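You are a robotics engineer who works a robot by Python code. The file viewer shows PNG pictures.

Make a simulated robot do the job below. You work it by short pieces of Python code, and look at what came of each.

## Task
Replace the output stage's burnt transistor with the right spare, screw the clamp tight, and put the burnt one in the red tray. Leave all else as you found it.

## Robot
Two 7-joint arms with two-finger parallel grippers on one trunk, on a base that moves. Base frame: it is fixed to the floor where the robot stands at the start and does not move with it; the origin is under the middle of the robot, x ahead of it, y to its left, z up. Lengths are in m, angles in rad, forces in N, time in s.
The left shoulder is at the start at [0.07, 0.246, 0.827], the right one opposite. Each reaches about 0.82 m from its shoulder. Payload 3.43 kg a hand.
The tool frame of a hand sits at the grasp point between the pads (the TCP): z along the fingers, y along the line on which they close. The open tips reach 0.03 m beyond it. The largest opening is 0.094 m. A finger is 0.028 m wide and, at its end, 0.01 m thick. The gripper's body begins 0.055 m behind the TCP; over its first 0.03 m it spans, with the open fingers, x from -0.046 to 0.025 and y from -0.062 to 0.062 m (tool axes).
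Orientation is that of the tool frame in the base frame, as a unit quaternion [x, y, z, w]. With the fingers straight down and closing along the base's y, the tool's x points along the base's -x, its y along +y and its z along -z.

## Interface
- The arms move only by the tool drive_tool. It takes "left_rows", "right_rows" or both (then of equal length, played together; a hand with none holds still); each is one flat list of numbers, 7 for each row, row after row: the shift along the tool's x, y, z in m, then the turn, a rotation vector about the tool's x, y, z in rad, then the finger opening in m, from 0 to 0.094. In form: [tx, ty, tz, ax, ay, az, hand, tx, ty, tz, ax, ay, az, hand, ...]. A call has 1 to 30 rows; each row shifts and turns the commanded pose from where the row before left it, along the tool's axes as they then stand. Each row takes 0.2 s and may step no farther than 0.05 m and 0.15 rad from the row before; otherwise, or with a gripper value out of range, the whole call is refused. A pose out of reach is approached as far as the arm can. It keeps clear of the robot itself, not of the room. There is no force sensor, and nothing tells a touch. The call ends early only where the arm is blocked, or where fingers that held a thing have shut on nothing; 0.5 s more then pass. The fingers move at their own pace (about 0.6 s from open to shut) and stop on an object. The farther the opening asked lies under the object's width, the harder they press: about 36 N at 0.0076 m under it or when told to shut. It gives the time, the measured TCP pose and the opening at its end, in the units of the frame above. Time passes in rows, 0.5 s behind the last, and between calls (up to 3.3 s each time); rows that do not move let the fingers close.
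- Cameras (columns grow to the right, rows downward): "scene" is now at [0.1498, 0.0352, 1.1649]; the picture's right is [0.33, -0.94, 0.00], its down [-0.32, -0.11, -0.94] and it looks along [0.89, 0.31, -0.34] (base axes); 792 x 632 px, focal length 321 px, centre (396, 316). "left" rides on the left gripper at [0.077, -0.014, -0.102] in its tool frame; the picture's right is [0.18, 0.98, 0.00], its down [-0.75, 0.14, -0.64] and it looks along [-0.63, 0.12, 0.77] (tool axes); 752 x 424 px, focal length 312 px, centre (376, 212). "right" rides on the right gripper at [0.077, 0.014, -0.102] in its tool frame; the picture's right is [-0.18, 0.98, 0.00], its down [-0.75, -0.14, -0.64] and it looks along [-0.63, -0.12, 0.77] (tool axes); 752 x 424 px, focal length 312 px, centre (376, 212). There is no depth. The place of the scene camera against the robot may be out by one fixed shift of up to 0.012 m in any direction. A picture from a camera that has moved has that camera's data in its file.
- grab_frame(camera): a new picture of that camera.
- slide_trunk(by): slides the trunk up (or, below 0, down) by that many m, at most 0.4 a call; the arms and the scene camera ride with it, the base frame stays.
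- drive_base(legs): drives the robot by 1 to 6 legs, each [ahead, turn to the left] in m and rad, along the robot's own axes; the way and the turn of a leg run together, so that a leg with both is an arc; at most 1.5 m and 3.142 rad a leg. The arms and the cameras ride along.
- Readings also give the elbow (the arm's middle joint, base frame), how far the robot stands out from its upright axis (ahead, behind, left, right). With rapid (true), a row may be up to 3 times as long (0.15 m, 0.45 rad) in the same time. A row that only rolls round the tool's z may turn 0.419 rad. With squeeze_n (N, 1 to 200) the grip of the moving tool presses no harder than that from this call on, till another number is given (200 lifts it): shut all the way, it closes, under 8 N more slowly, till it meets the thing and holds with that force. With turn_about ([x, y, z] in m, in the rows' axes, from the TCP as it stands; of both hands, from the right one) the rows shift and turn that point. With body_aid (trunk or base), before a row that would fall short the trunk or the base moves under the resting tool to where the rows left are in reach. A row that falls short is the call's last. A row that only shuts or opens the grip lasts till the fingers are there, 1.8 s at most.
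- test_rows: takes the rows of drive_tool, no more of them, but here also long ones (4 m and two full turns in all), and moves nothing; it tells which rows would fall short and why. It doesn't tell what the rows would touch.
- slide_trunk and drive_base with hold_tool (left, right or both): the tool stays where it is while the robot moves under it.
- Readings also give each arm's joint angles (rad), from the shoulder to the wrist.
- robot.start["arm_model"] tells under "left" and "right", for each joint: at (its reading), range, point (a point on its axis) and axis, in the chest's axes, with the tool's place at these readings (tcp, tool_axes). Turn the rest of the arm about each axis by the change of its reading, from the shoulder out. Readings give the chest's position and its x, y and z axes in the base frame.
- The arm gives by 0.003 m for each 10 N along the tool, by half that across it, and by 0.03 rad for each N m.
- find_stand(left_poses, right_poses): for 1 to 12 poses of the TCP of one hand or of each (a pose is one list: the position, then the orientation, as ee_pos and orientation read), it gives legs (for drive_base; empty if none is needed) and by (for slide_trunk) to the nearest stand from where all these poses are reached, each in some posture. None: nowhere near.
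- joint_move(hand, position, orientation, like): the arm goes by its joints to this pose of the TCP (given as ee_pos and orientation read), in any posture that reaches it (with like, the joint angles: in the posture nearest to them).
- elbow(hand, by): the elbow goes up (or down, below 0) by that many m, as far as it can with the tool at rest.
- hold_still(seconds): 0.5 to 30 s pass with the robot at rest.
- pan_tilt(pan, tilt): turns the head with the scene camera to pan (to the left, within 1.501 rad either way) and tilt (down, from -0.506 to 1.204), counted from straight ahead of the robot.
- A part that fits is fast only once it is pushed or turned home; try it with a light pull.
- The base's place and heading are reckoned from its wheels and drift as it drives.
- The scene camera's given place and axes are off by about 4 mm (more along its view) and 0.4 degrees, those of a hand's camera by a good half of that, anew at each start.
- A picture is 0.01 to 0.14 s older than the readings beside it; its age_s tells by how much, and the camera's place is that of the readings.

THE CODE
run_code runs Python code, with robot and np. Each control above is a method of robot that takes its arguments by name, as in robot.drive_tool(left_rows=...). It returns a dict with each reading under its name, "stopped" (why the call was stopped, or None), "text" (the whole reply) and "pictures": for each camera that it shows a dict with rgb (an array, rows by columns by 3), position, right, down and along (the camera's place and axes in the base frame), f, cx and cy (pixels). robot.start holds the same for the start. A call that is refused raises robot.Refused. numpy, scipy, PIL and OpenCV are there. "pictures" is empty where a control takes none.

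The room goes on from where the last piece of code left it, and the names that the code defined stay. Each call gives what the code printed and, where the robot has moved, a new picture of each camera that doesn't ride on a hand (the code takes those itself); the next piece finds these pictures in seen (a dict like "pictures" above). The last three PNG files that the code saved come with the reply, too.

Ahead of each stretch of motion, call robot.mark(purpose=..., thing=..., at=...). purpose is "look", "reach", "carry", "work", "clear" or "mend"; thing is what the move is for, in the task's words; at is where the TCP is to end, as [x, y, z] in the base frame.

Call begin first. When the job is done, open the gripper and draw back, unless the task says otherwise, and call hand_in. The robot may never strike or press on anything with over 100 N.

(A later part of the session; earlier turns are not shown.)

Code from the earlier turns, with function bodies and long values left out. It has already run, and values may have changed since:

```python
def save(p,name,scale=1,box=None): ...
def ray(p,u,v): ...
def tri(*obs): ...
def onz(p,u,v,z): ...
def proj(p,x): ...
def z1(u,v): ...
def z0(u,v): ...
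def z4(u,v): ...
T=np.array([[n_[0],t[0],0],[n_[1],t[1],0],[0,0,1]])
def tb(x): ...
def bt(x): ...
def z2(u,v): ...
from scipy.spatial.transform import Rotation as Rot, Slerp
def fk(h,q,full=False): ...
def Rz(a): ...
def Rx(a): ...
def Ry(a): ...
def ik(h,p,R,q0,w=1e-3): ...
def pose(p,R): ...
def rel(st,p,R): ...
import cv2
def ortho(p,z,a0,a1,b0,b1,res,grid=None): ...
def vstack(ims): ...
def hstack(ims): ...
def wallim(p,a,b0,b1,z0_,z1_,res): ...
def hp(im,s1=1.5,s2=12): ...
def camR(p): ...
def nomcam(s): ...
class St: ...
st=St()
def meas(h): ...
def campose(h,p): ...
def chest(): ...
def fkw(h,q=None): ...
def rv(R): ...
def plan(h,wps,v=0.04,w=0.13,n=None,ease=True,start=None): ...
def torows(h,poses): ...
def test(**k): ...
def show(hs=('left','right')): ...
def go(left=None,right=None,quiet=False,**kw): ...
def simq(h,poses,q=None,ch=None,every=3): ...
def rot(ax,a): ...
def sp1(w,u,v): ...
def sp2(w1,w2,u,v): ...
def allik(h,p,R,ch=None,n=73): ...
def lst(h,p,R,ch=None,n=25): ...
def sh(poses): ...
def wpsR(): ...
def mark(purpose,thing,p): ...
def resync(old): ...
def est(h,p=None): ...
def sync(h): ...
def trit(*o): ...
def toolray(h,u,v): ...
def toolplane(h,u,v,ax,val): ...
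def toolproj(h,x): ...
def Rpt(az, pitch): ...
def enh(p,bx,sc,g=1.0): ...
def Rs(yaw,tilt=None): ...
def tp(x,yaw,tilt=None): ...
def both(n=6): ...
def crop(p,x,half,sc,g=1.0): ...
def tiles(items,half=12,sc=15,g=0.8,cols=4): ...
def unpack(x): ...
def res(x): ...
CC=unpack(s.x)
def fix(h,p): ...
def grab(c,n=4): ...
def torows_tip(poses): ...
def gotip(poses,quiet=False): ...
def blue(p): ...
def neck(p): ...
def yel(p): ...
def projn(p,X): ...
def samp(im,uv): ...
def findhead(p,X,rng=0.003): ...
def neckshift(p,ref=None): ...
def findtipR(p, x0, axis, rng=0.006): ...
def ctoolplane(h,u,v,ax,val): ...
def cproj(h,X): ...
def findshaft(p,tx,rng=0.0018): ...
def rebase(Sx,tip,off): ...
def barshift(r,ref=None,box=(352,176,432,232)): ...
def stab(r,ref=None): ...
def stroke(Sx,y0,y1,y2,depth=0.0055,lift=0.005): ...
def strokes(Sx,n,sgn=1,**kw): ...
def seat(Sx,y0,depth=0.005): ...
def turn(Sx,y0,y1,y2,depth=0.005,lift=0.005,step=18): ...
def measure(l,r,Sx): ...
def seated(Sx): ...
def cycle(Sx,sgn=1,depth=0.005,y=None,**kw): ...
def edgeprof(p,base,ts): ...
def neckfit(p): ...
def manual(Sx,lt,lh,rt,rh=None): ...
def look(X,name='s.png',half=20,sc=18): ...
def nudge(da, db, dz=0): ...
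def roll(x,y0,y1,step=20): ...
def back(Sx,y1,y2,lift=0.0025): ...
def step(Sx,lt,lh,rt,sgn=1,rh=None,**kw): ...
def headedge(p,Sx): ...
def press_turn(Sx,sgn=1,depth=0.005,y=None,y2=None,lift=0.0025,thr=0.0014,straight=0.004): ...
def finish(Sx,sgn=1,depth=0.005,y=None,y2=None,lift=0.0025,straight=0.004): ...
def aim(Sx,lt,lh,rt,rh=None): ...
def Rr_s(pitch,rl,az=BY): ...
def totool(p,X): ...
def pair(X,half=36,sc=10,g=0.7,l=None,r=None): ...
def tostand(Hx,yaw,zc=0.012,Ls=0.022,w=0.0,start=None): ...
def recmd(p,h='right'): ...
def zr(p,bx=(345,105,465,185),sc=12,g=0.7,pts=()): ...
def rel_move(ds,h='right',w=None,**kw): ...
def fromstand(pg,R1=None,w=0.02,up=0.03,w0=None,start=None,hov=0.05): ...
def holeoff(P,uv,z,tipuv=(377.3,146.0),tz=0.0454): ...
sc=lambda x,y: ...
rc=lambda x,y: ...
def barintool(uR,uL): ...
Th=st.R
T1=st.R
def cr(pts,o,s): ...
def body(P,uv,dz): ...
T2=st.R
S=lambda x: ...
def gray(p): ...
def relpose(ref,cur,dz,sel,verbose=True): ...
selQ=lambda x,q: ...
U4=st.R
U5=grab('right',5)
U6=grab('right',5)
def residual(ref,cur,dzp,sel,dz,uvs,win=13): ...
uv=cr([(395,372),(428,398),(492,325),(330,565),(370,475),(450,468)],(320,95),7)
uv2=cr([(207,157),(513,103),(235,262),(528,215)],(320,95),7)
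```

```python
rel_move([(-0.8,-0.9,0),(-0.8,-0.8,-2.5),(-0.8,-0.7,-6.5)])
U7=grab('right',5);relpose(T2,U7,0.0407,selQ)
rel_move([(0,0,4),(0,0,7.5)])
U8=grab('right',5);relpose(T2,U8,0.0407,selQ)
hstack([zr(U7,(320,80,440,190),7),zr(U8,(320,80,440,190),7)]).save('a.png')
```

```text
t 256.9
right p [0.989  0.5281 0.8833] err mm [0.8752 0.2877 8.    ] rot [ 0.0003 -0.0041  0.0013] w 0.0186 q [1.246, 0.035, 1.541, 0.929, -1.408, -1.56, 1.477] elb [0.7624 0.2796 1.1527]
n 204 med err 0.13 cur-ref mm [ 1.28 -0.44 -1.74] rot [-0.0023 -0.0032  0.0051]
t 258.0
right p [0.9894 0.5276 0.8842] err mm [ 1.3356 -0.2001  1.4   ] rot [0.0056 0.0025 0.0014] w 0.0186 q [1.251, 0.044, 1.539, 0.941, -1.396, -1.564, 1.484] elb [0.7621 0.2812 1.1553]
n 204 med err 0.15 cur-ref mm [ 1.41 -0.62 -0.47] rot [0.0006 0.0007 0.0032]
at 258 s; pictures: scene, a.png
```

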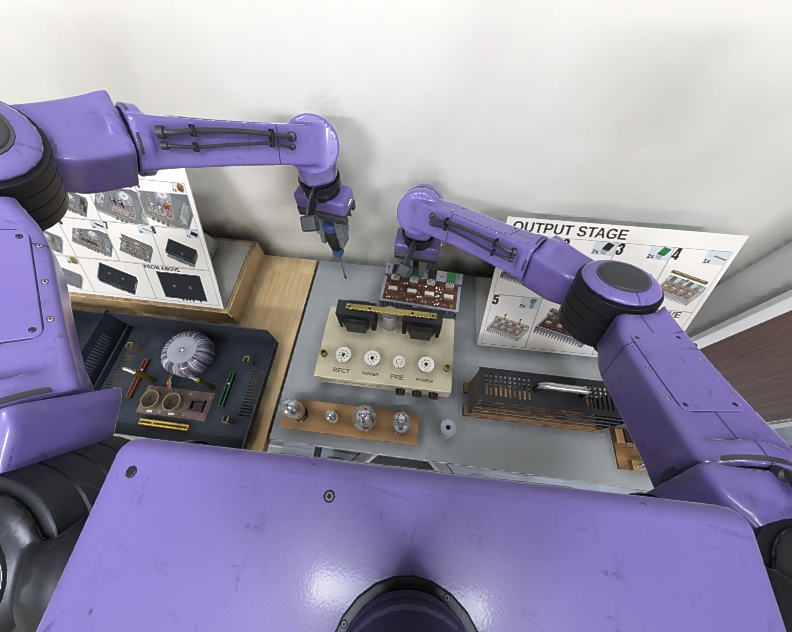

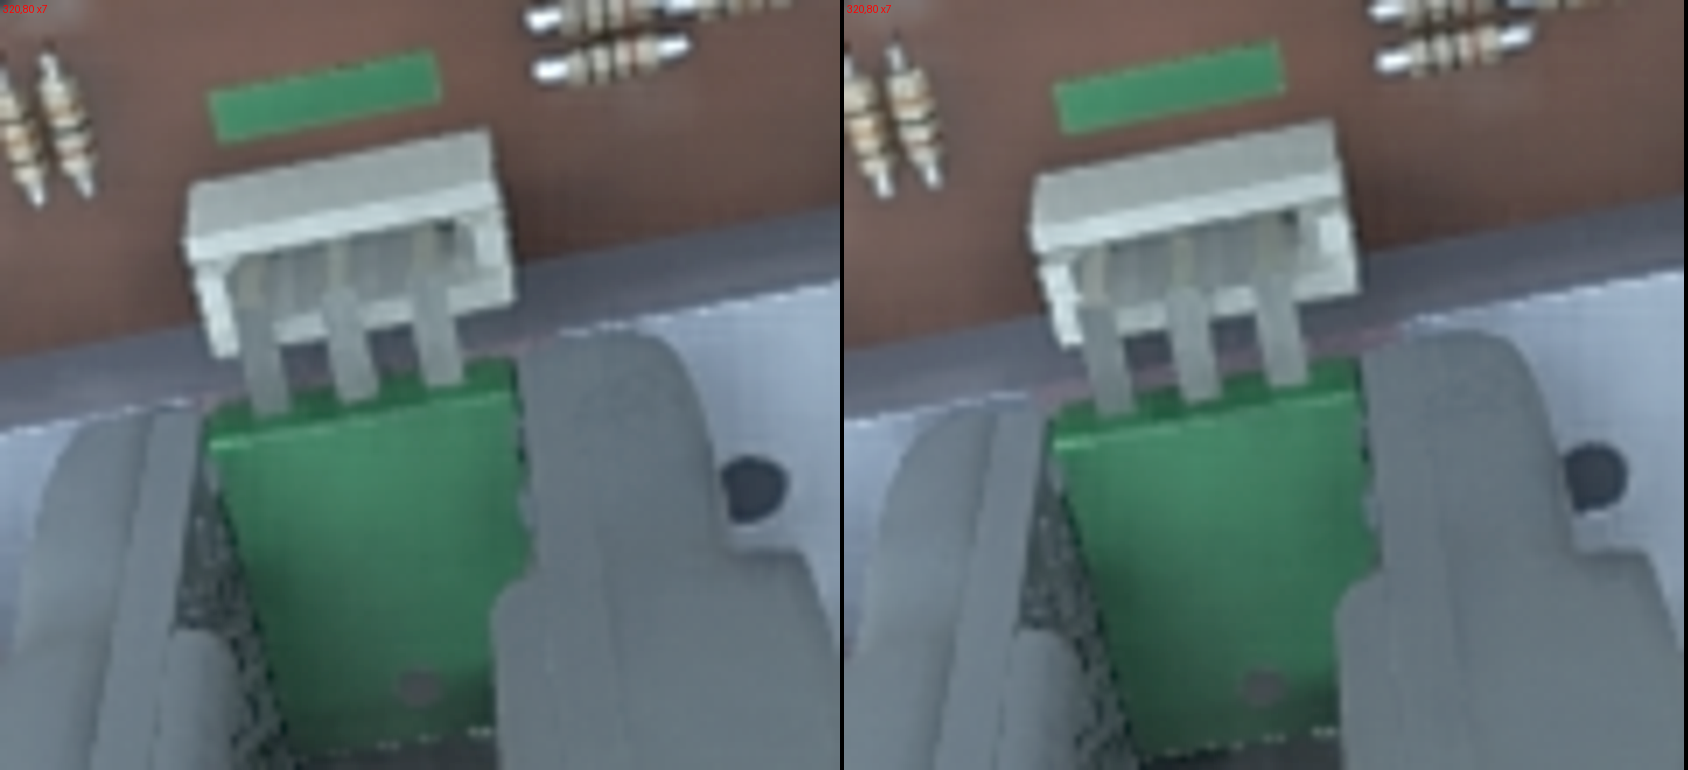

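```python
rel_move([(-0.6,1.0,0),(-0.6,1.0,-2),(-0.6,1.0,-4.2)])
U9=grab('right',5);relpose(T2,U9,0.0407,selQ)
hstack([zr(U9,(320,80,440,190),7),zr(T1,(320,80,440,190),7)]).save('a.png')
```

```text
t 258.8
right p [0.9892 0.5278 0.883 ] err mm [ 1.6575 -0.9706  4.4   ] rot [-0.0004  0.0019  0.0012] w 0.0186 q [1.232, 0.035, 1.569, 0.929, -1.422, -1.583, 1.484] elb [0.7588 0.2828 1.1483]
n 204 med err 0.15 cur-ref mm [ 1.47 -0.39 -1.82] rot [-0.004   0.0027  0.0035]
at 259 s; pictures: scene, a.png
```

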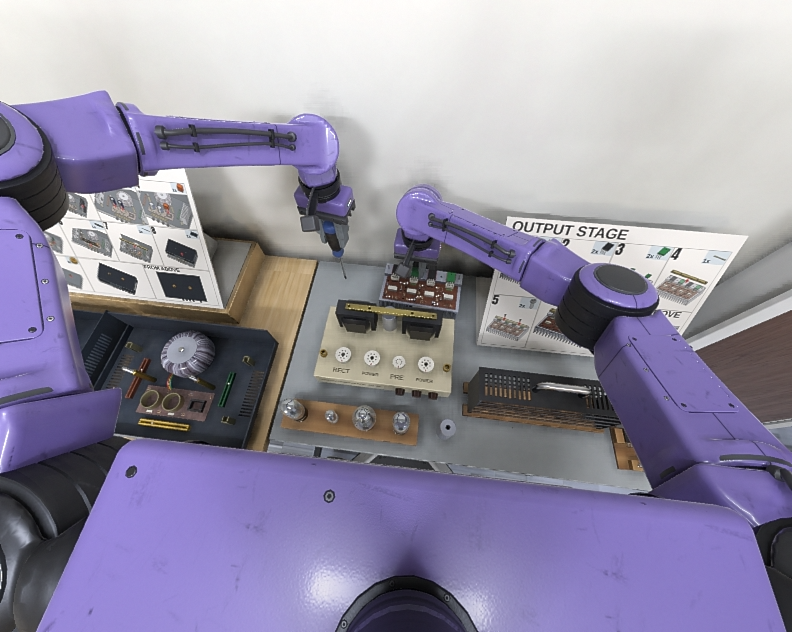

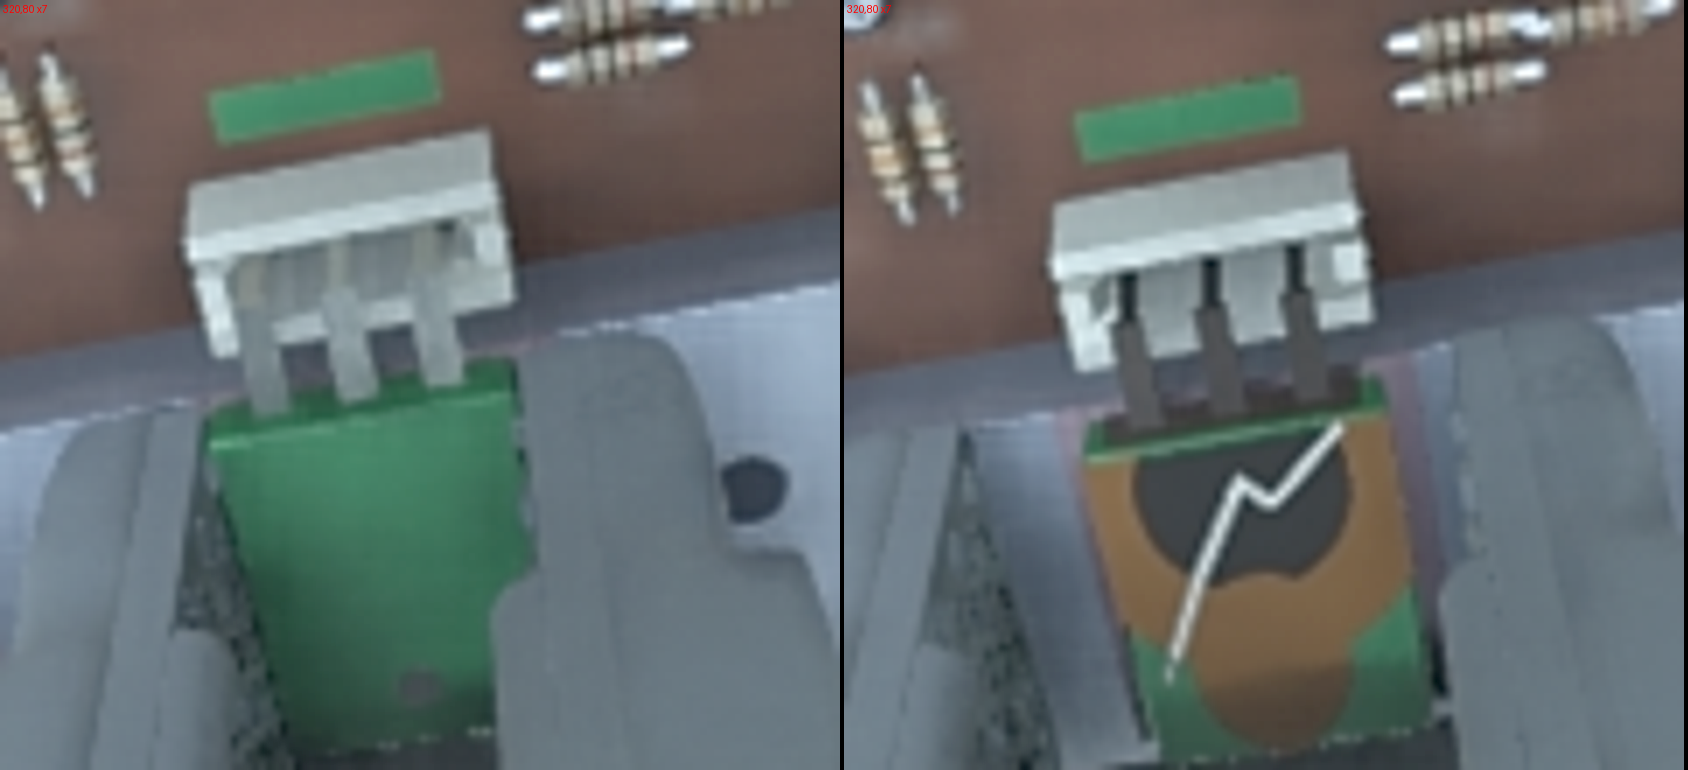

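```python
rel_move([(-0.2,0.7,2.2)])
U10=grab('right',5);relpose(T2,U10,0.0407,selQ)
zr(U10,(320,80,440,190),7).save('a.png')
```

```text
t 259.2
right p [0.9892 0.5278 0.883 ] err mm [ 1.8575 -1.6706  2.2   ] rot [-0.0004  0.0019  0.0012] w 0.0186 q [1.232, 0.035, 1.569, 0.929, -1.422, -1.583, 1.484] elb [0.7588 0.2828 1.1483]
n 204 med err 0.14 cur-ref mm [ 1.44 -0.39 -1.82] rot [-0.004   0.0023  0.0036]
at 259 s; pictures: scene, a.png
```

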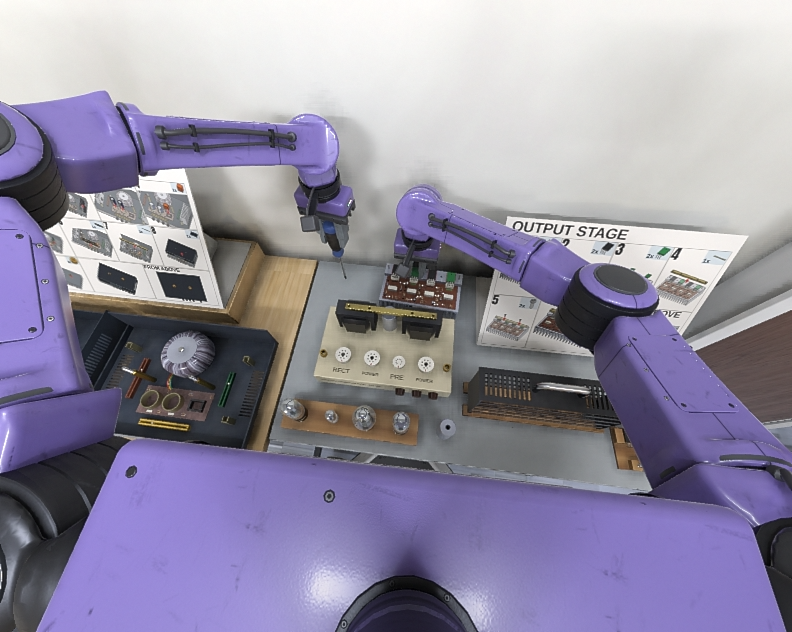

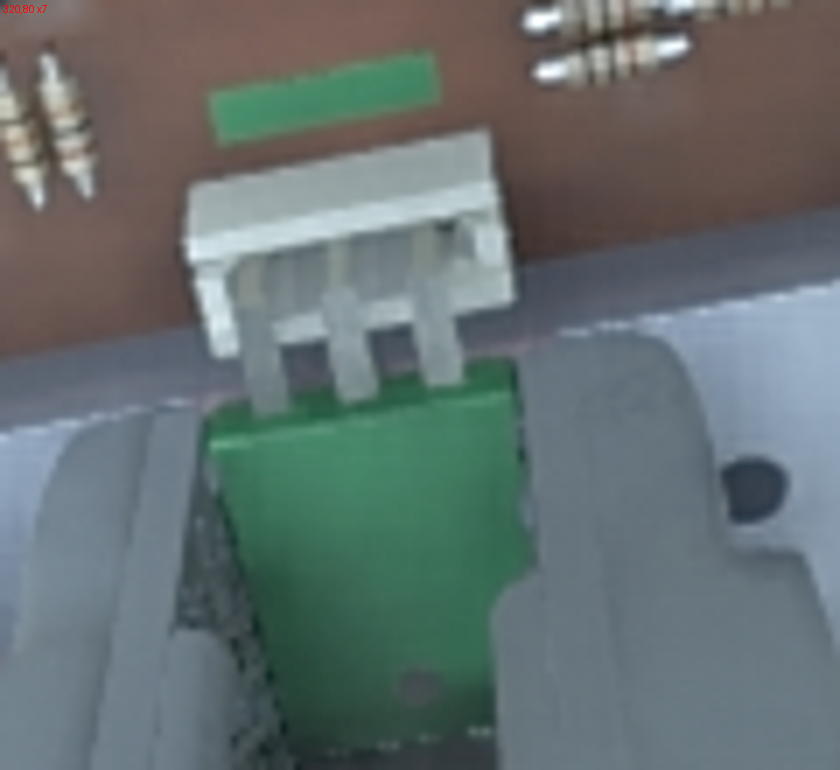

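```python
mark('clear','green spare transistor',st.cmd['right'][0]+[0,0,0.001])
rel_move([(0,0,0.8)],w=0.03)
both(6);U11=st.R;d,rr=relpose(T2,U11,0.0407,selQ)
hstack([zr(U11,(320,90,440,200),7),zr(T1,(320,90,440,200),7)]).save('a.png')
vstack([ortho(U11,U11['tool'][0][2]-0.0275-d[2],0.955,1.01,0.475,0.585,0.0001,0.005),ortho(T1,T1['tool'][0][2]-0.0277,0.955,1.01,0.475,0.585,0.0001,0.005)]).save('b.png')
```

```text
t 259.8
right p [0.9864 0.5286 0.8837] err mm [-0.8733 -0.9271  2.1   ] rot [-0.0019 -0.0023  0.0012] w 0.0297 q [1.234, 0.035, 1.566, 0.935, -1.421, -1.585, 1.492] elb [0.7597 0.2827 1.1538]
n 204 med err 0.17 cur-ref mm [-1.01  1.67 -0.86] rot [-0.0062 -0.0006  0.0046]
at 260 s; pictures: scene, a.png, b.png
```

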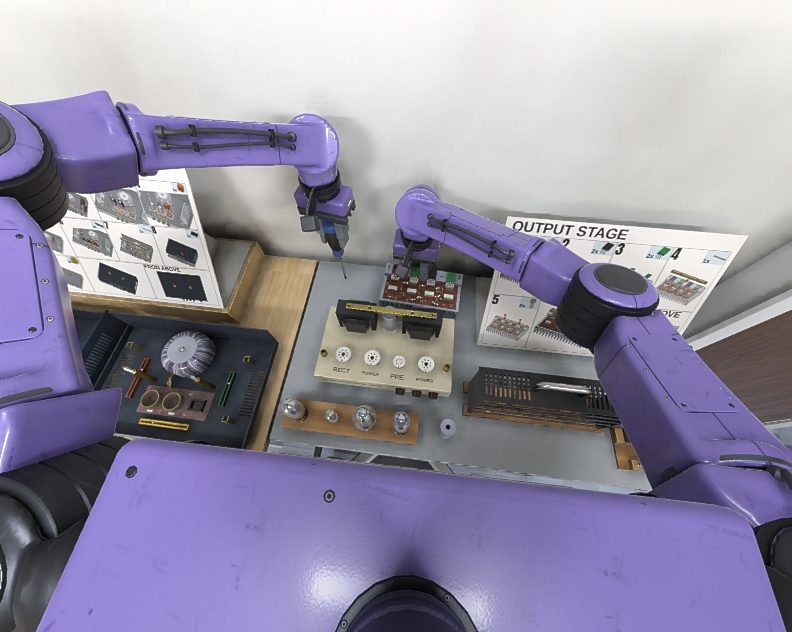

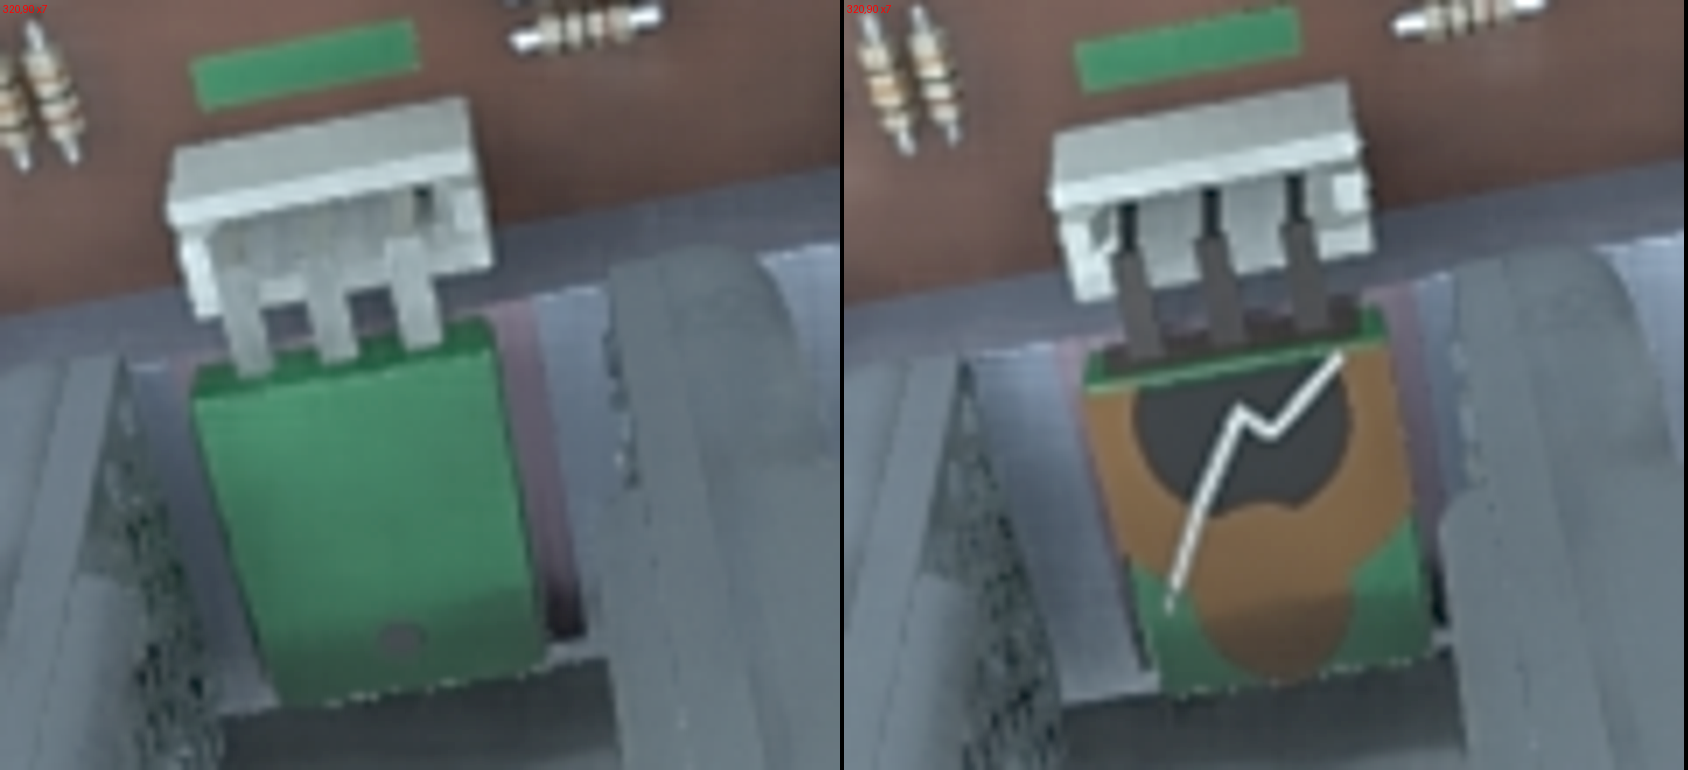

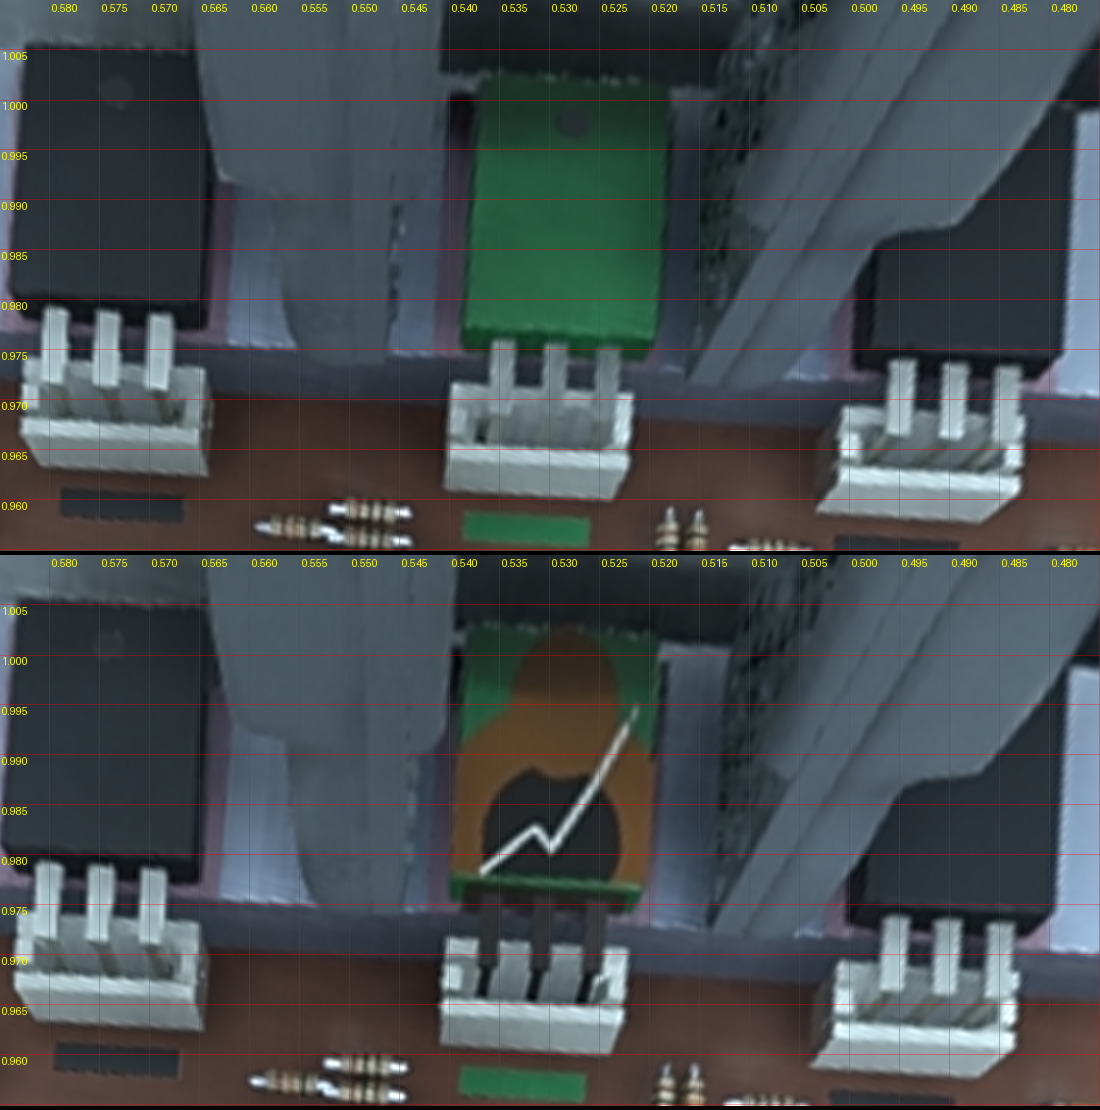

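```python
mark('work','green spare transistor',T2['tool'][0])
p,Rc=st.cmd['right'];p=p+np.array([1.8,-2.3,0])/1000
go(right=[(p,Rc,0.026),(p,Rc,0.0)])
V1=grab('right',5);relpose(T2,V1,0.0407,selQ)
rel_move([(0,0,2.5),(0,0,7),(0,0,12),(0,0,17)])
both(5);V2=st.R;relpose(T2,V2,0.0407,selQ)
def refd(ref,cur,dz,sel):
    d,rr=relpose(ref,cur,dz,sel,False);t0,R0=ref['tool'];t=t0+d;R=Rot.from_rotvec(rr).as_matrix()@R0;o,M=CC['right']
    q=dict(cur);q['tool']=(t,R);q['position']=bt(t+R@o);A=T@R@M;q['right'],q['down'],q['along']=A[:,0],A[:,1],A[:,2];return q
zt=T2['tool'][0][2]-0.0278
def orq(P): return ortho(refd(T2,P,0.0407,selQ),zt,0.958,1.006,0.514,0.546,0.00008,0.002)
hstack([orq(P) for P in (T1,U5,U11,V1)]).save('b.png')
hstack([zr(V1,(320,80,440,190),7),zr(V2,(320,80,440,190),7)]).save('a.png')
```

```text
t 260.5
right p [0.987  0.5287 0.8831] err mm [-2.0988  1.5461  1.5   ] rot [0.0036 0.0023 0.0013] w 0.019 q [1.234, 0.038, 1.566, 0.932, -1.417, -1.581, 1.484] elb [0.762  0.2797 1.1511]
n 204 med err 0.13 cur-ref mm [ 0.4  -0.18 -1.18] rot [-0.003   0.0038  0.0038]
t 261.8
right p [0.9893 0.5279 0.9004] err mm [0.249  0.6871 1.8   ] rot [-0.0005  0.0039 -0.0008] w 0.019 q [1.269, 0.058, 1.564, 0.974, -1.382, -1.614, 1.513] elb [0.7622 0.2733 1.1621]
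n 199 med err 0.26 cur-ref mm [ 1.56 -1.77 15.97] rot [-0.0047  0.0024  0.0032]
at 262 s; pictures: scene, b.png, a.png
```

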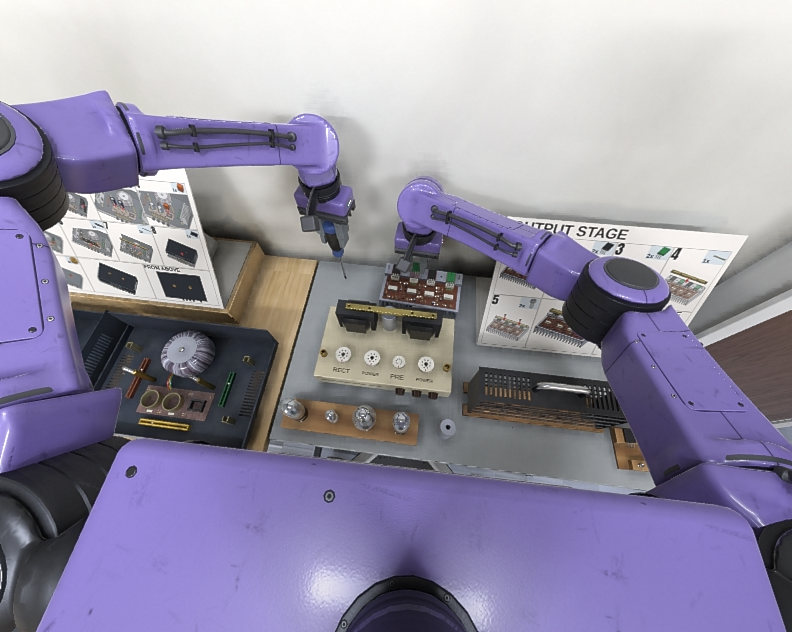

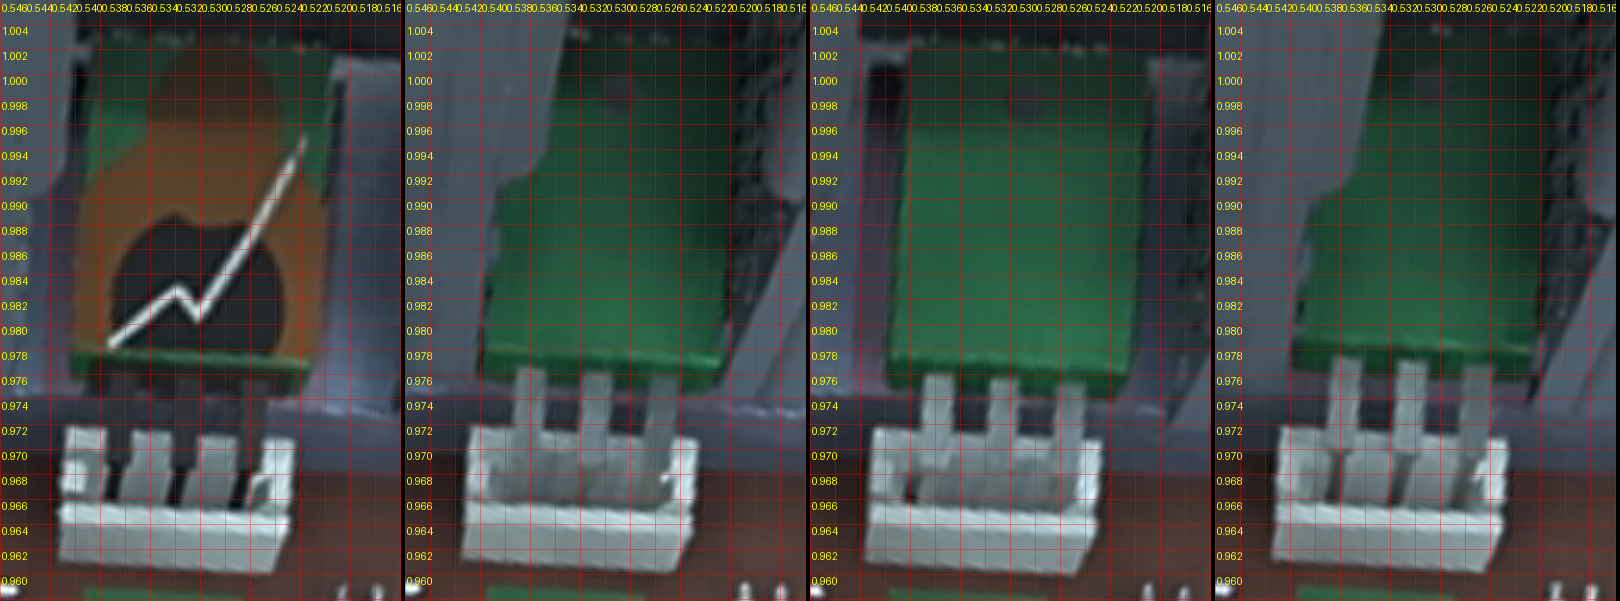

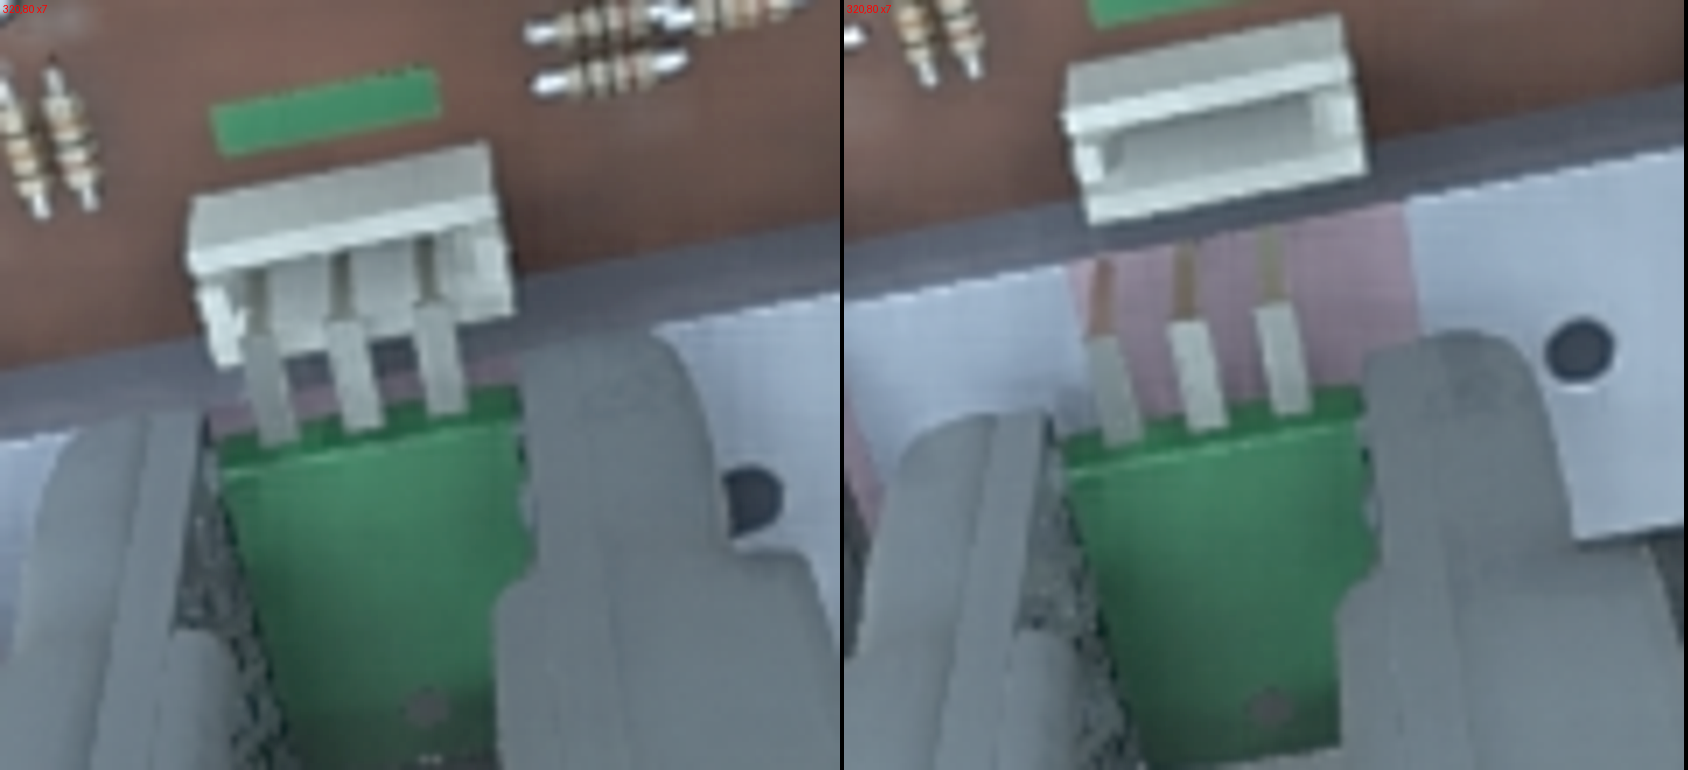

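```python
rel_move([(-2,2.3,-4),(-2.4,2.7,-9.5)])
V3=grab('right',5);d,rr=relpose(T2,V3,0.0407,selQ)
e=np.array([-0.65,0.4])-d[:2]*1000;print(e)
if np.abs(e).max()<1.2:
    rel_move([(e[0],e[1],-1.5),(e[0],e[1],-6)])
    V4=grab('right',5);d,rr=relpose(T2,V4,0.0407,selQ)
else: V4=V3
hstack([zr(V3,(320,80,440,190),7),zr(V4,(320,80,440,190),7)]).save('a.png')
```

```text
t 262.6
right p [0.9865 0.5306 0.8905] err mm [-0.1514  0.6941  1.4   ] rot [-0.0004  0.0019  0.0012] w 0.019 q [1.257, 0.044, 1.55, 0.958, -1.395, -1.59, 1.506] elb [0.7629 0.2808 1.1572]
n 204 med err 0.15 cur-ref mm [-1.16  1.68  6.52] rot [-0.004   0.0025  0.0046]
[ 0.5128 -1.2756]
at 263 s; pictures: scene, a.png
```

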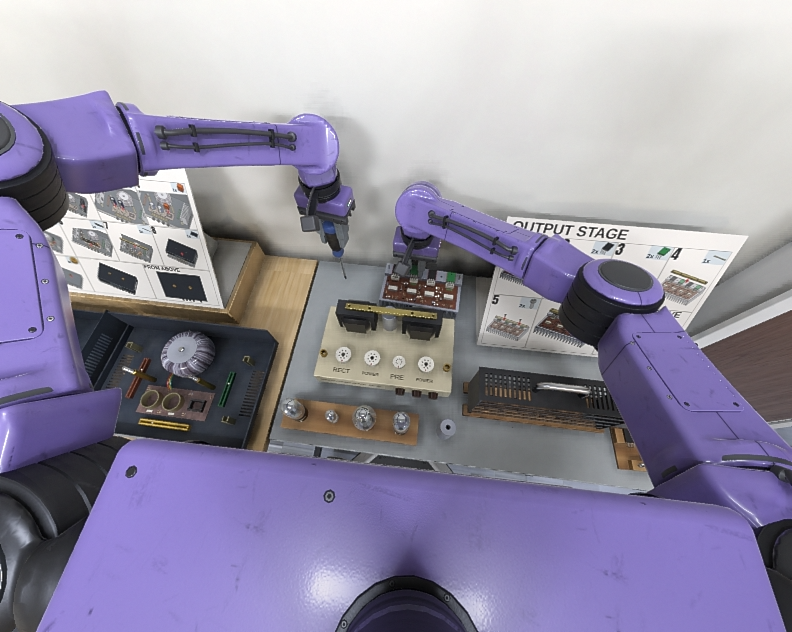

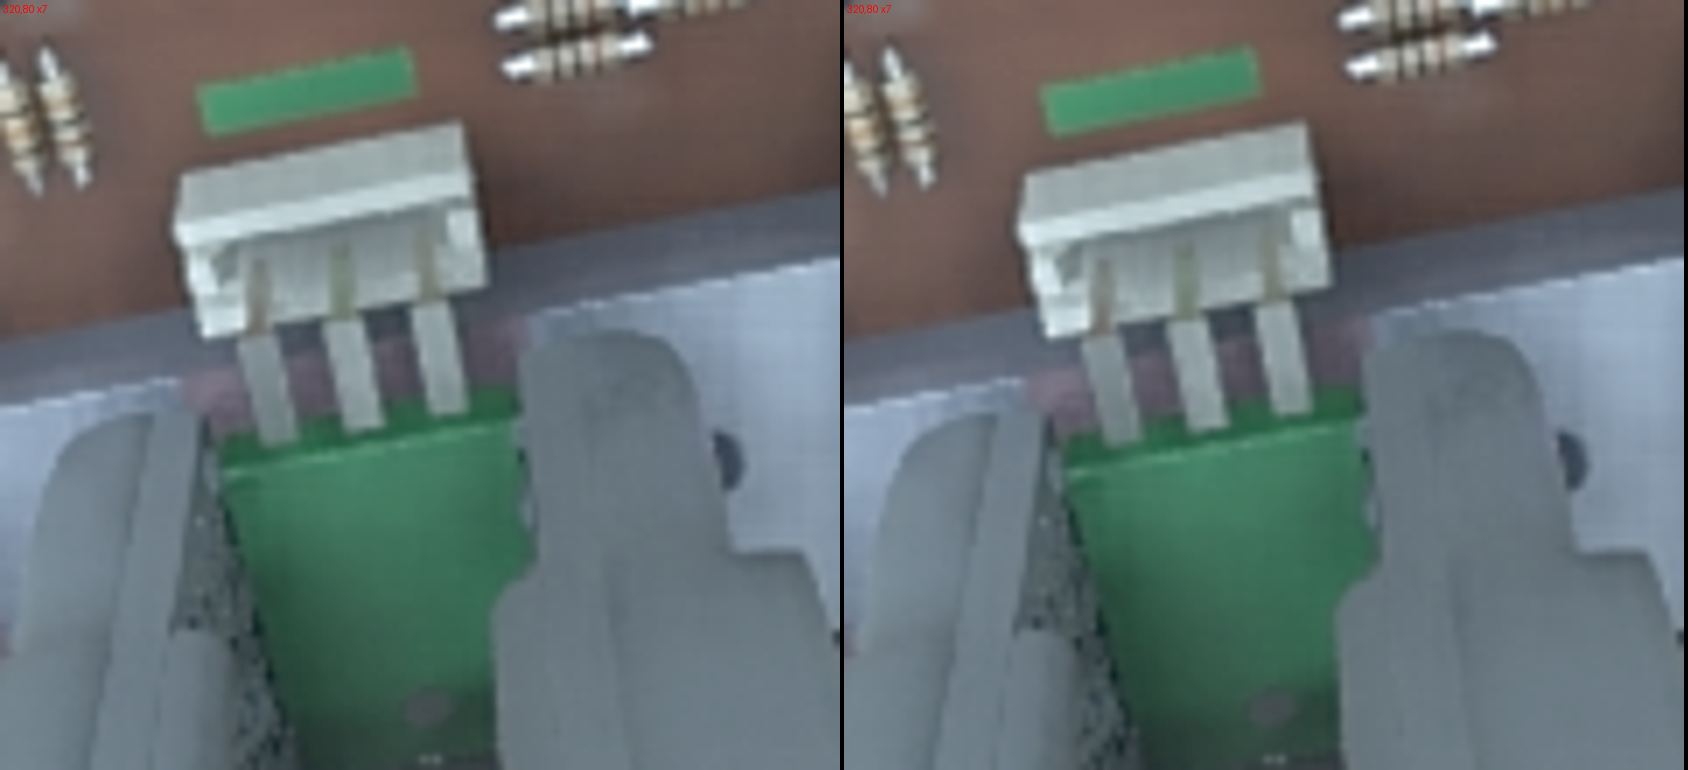

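```python
rel_move([(0.4,-1.0,-1.2),(0.4,-1.0,-5.7)])
V4=grab('right',5);d,rr=relpose(T2,V4,0.0407,selQ)
e=np.array([-0.65,0.4])-d[:2]*1000;print(e)
zr(V4,(320,80,440,190),7).save('a.png')
```

```text
t 263.3
right p [0.9866 0.5287 0.8866] err mm [-0.5107 -0.1736  3.2   ] rot [-0.0004  0.0019  0.0012] w 0.019 q [1.25, 0.042, 1.545, 0.946, -1.4, -1.576, 1.494] elb [0.7634 0.2827 1.152 ]
n 204 med err 0.14 cur-ref mm [-0.72 -0.06  0.7 ] rot [-0.0041  0.0028  0.0042]
[0.0728 0.459 ]
at 263 s; pictures: scene, a.png
```

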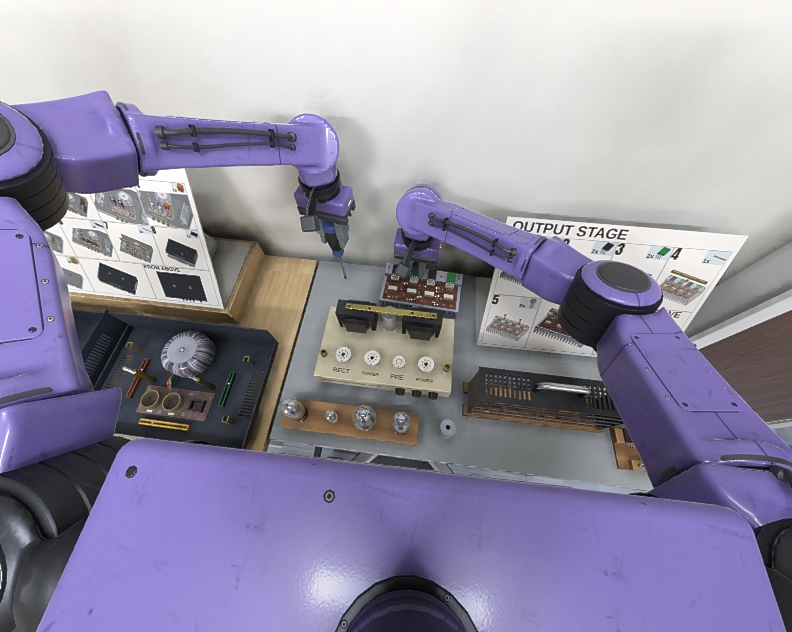

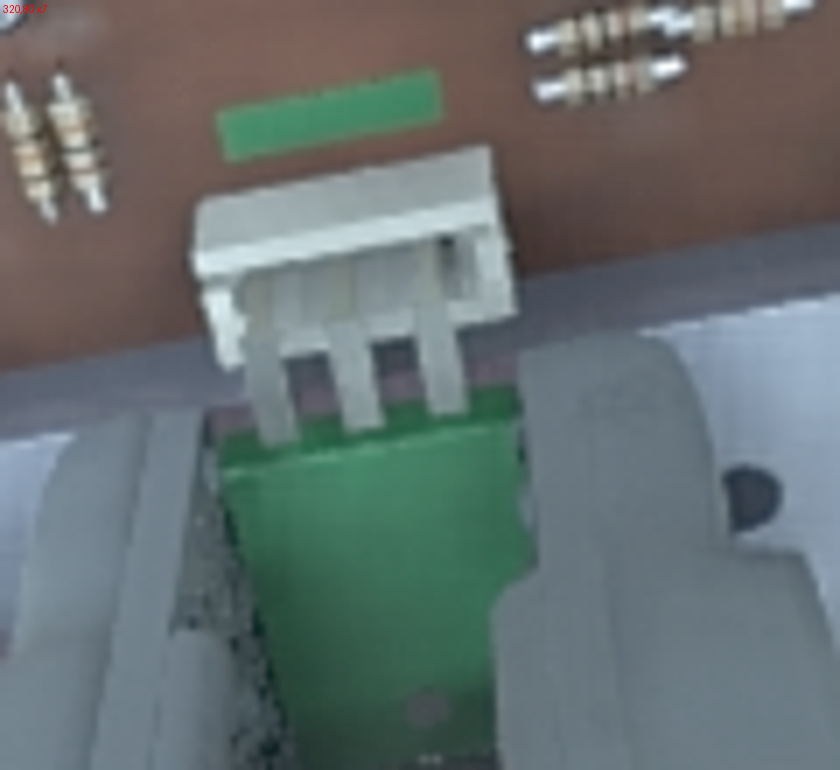

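```python
rel_move([(0,0.9,-0.8),(0,0.9,-3.5),(0,0.9,-7.8)])
V5=grab('right',5);d,rr=relpose(T2,V5,0.0407,selQ)
hstack([orq(P) for P in (T1,V5)]+[zr(V5,(320,90,440,190),6)]).save('b.png')
```

```text
t 264.2
right p [0.987  0.5298 0.8839] err mm [-0.1002 -0.0099  8.3   ] rot [ 0.0024 -0.0039 -0.001 ] w 0.019 q [1.246, 0.031, 1.539, 0.929, -1.407, -1.559, 1.484] elb [0.7634 0.283  1.1526]
n 204 med err 0.17 cur-ref mm [-0.66  1.16 -1.41] rot [-0.0009 -0.004   0.0036]
at 264 s; pictures: scene, b.png
```

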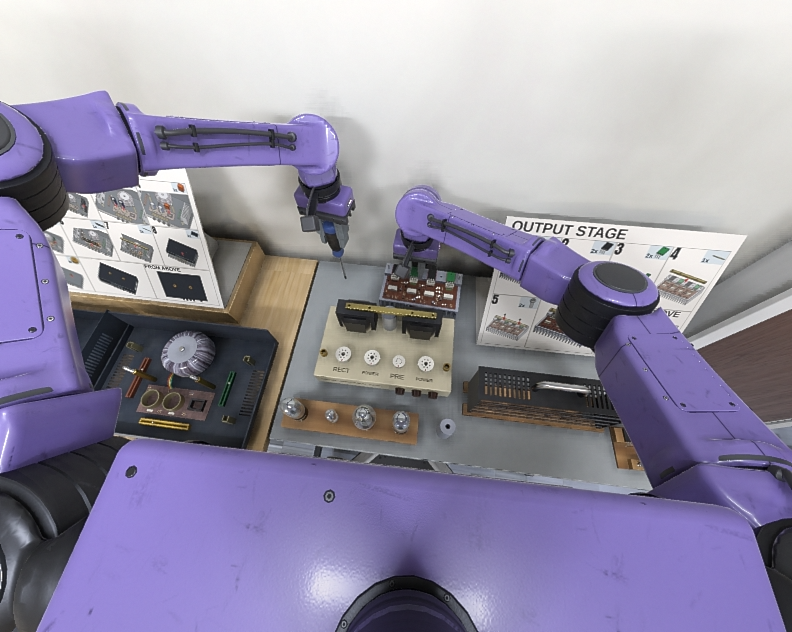

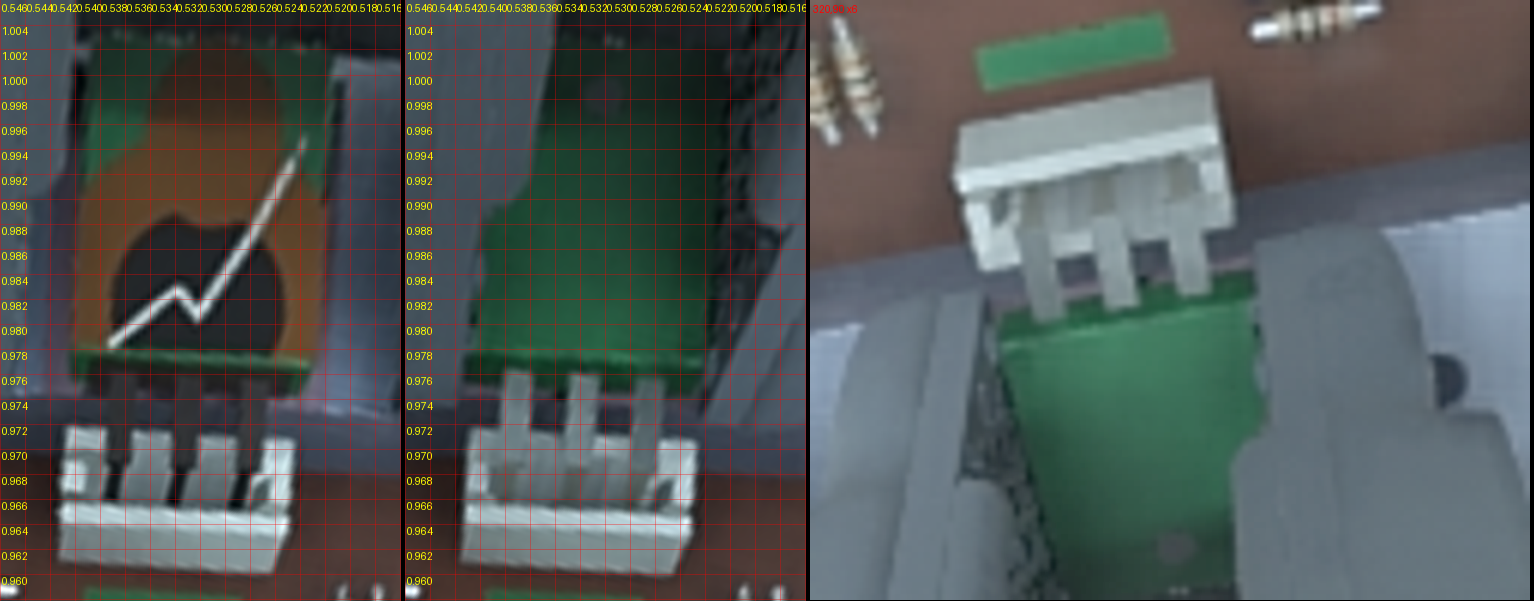

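```python
rel_move([(0,-0.6,3),(0,-1.1,6)])
V6=grab('right',5);d,rr=relpose(T2,V6,0.0407,selQ)
hstack([orq(P) for P in (T1,V6)]+[zr(V6,(320,90,440,190),6)]).save('b.png')
```

```text
t 265.1
right p [0.987  0.5281 0.884 ] err mm [-0.1172 -0.5861  2.4   ] rot [-0.0026  0.0036  0.0012] w 0.019 q [1.23, 0.037, 1.578, 0.937, -1.426, -1.59, 1.491] elb [0.7592 0.2824 1.1502]
n 204 med err 0.13 cur-ref mm [ 0.12  0.58 -0.52] rot [-0.0028  0.0021  0.0046]
at 265 s; pictures: scene, b.png
```

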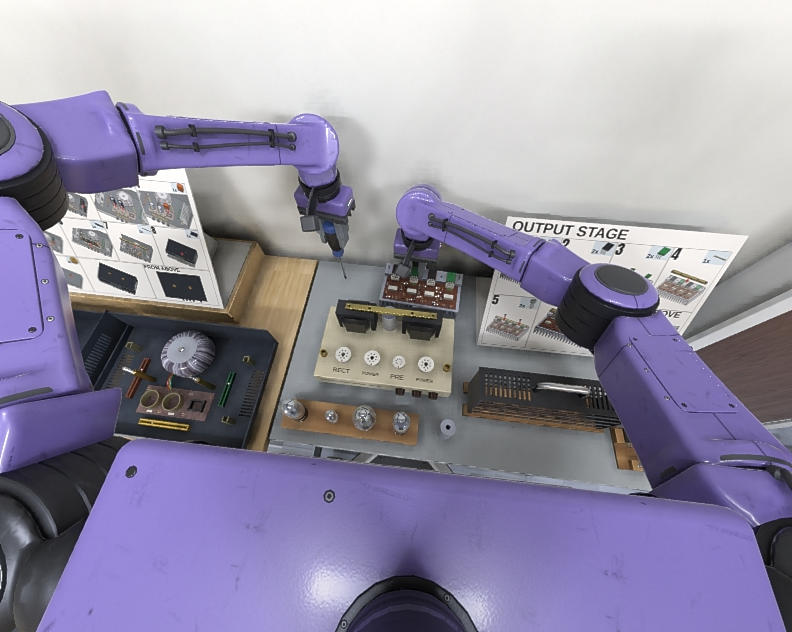

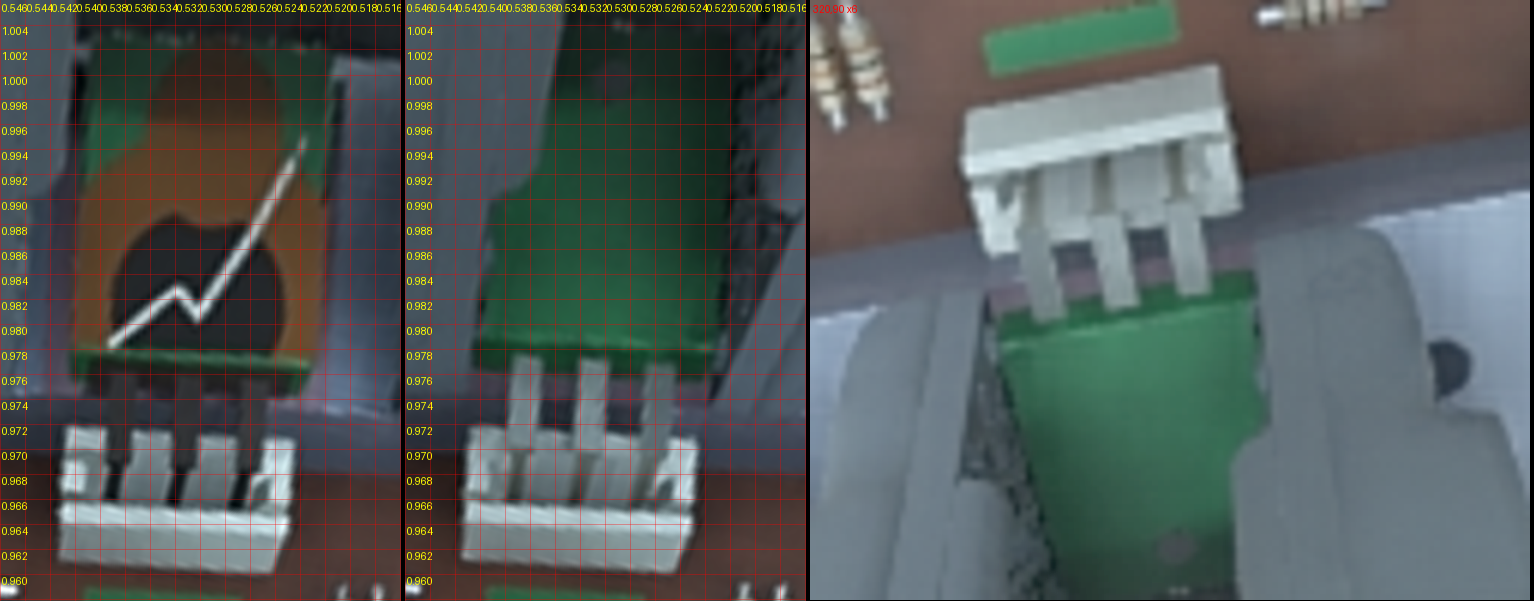

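```python
rel_move([(-0.6,0,-1.6)])
V7=grab('right',4);relpose(T2,V7,0.0407,selQ)
mark('clear','green spare transistor',st.cmd['right'][0])
rel_move([(0,0,0)],w=0.03)
V8=grab('right',5);relpose(T2,V8,0.0407,selQ)
hstack([orq(P) for P in (T1,V7,V8)]).save('b.png')
```

```text
t 265.6
right p [0.9862 0.5297 0.8835] err mm [-0.295  0.955  3.5  ] rot [-0.0026  0.0036  0.0012] w 0.019 q [1.229, 0.038, 1.576, 0.941, -1.428, -1.59, 1.492] elb [0.7611 0.2834 1.1489]
n 204 med err 0.14 cur-ref mm [-0.71  0.5  -1.21] rot [-0.0046  0.0015  0.004 ]
t 266.6
right p [0.9863 0.5297 0.8833] err mm [-0.1993  0.9838  3.3   ] rot [-0.0026  0.0036  0.0012] w 0.0301 q [1.229, 0.038, 1.574, 0.939, -1.428, -1.588, 1.492] elb [0.7612 0.2801 1.1484]
n 204 med err 0.16 cur-ref mm [-0.62  0.53 -1.47] rot [-0.0044  0.0012  0.004 ]
at 267 s; pictures: scene, b.png
```

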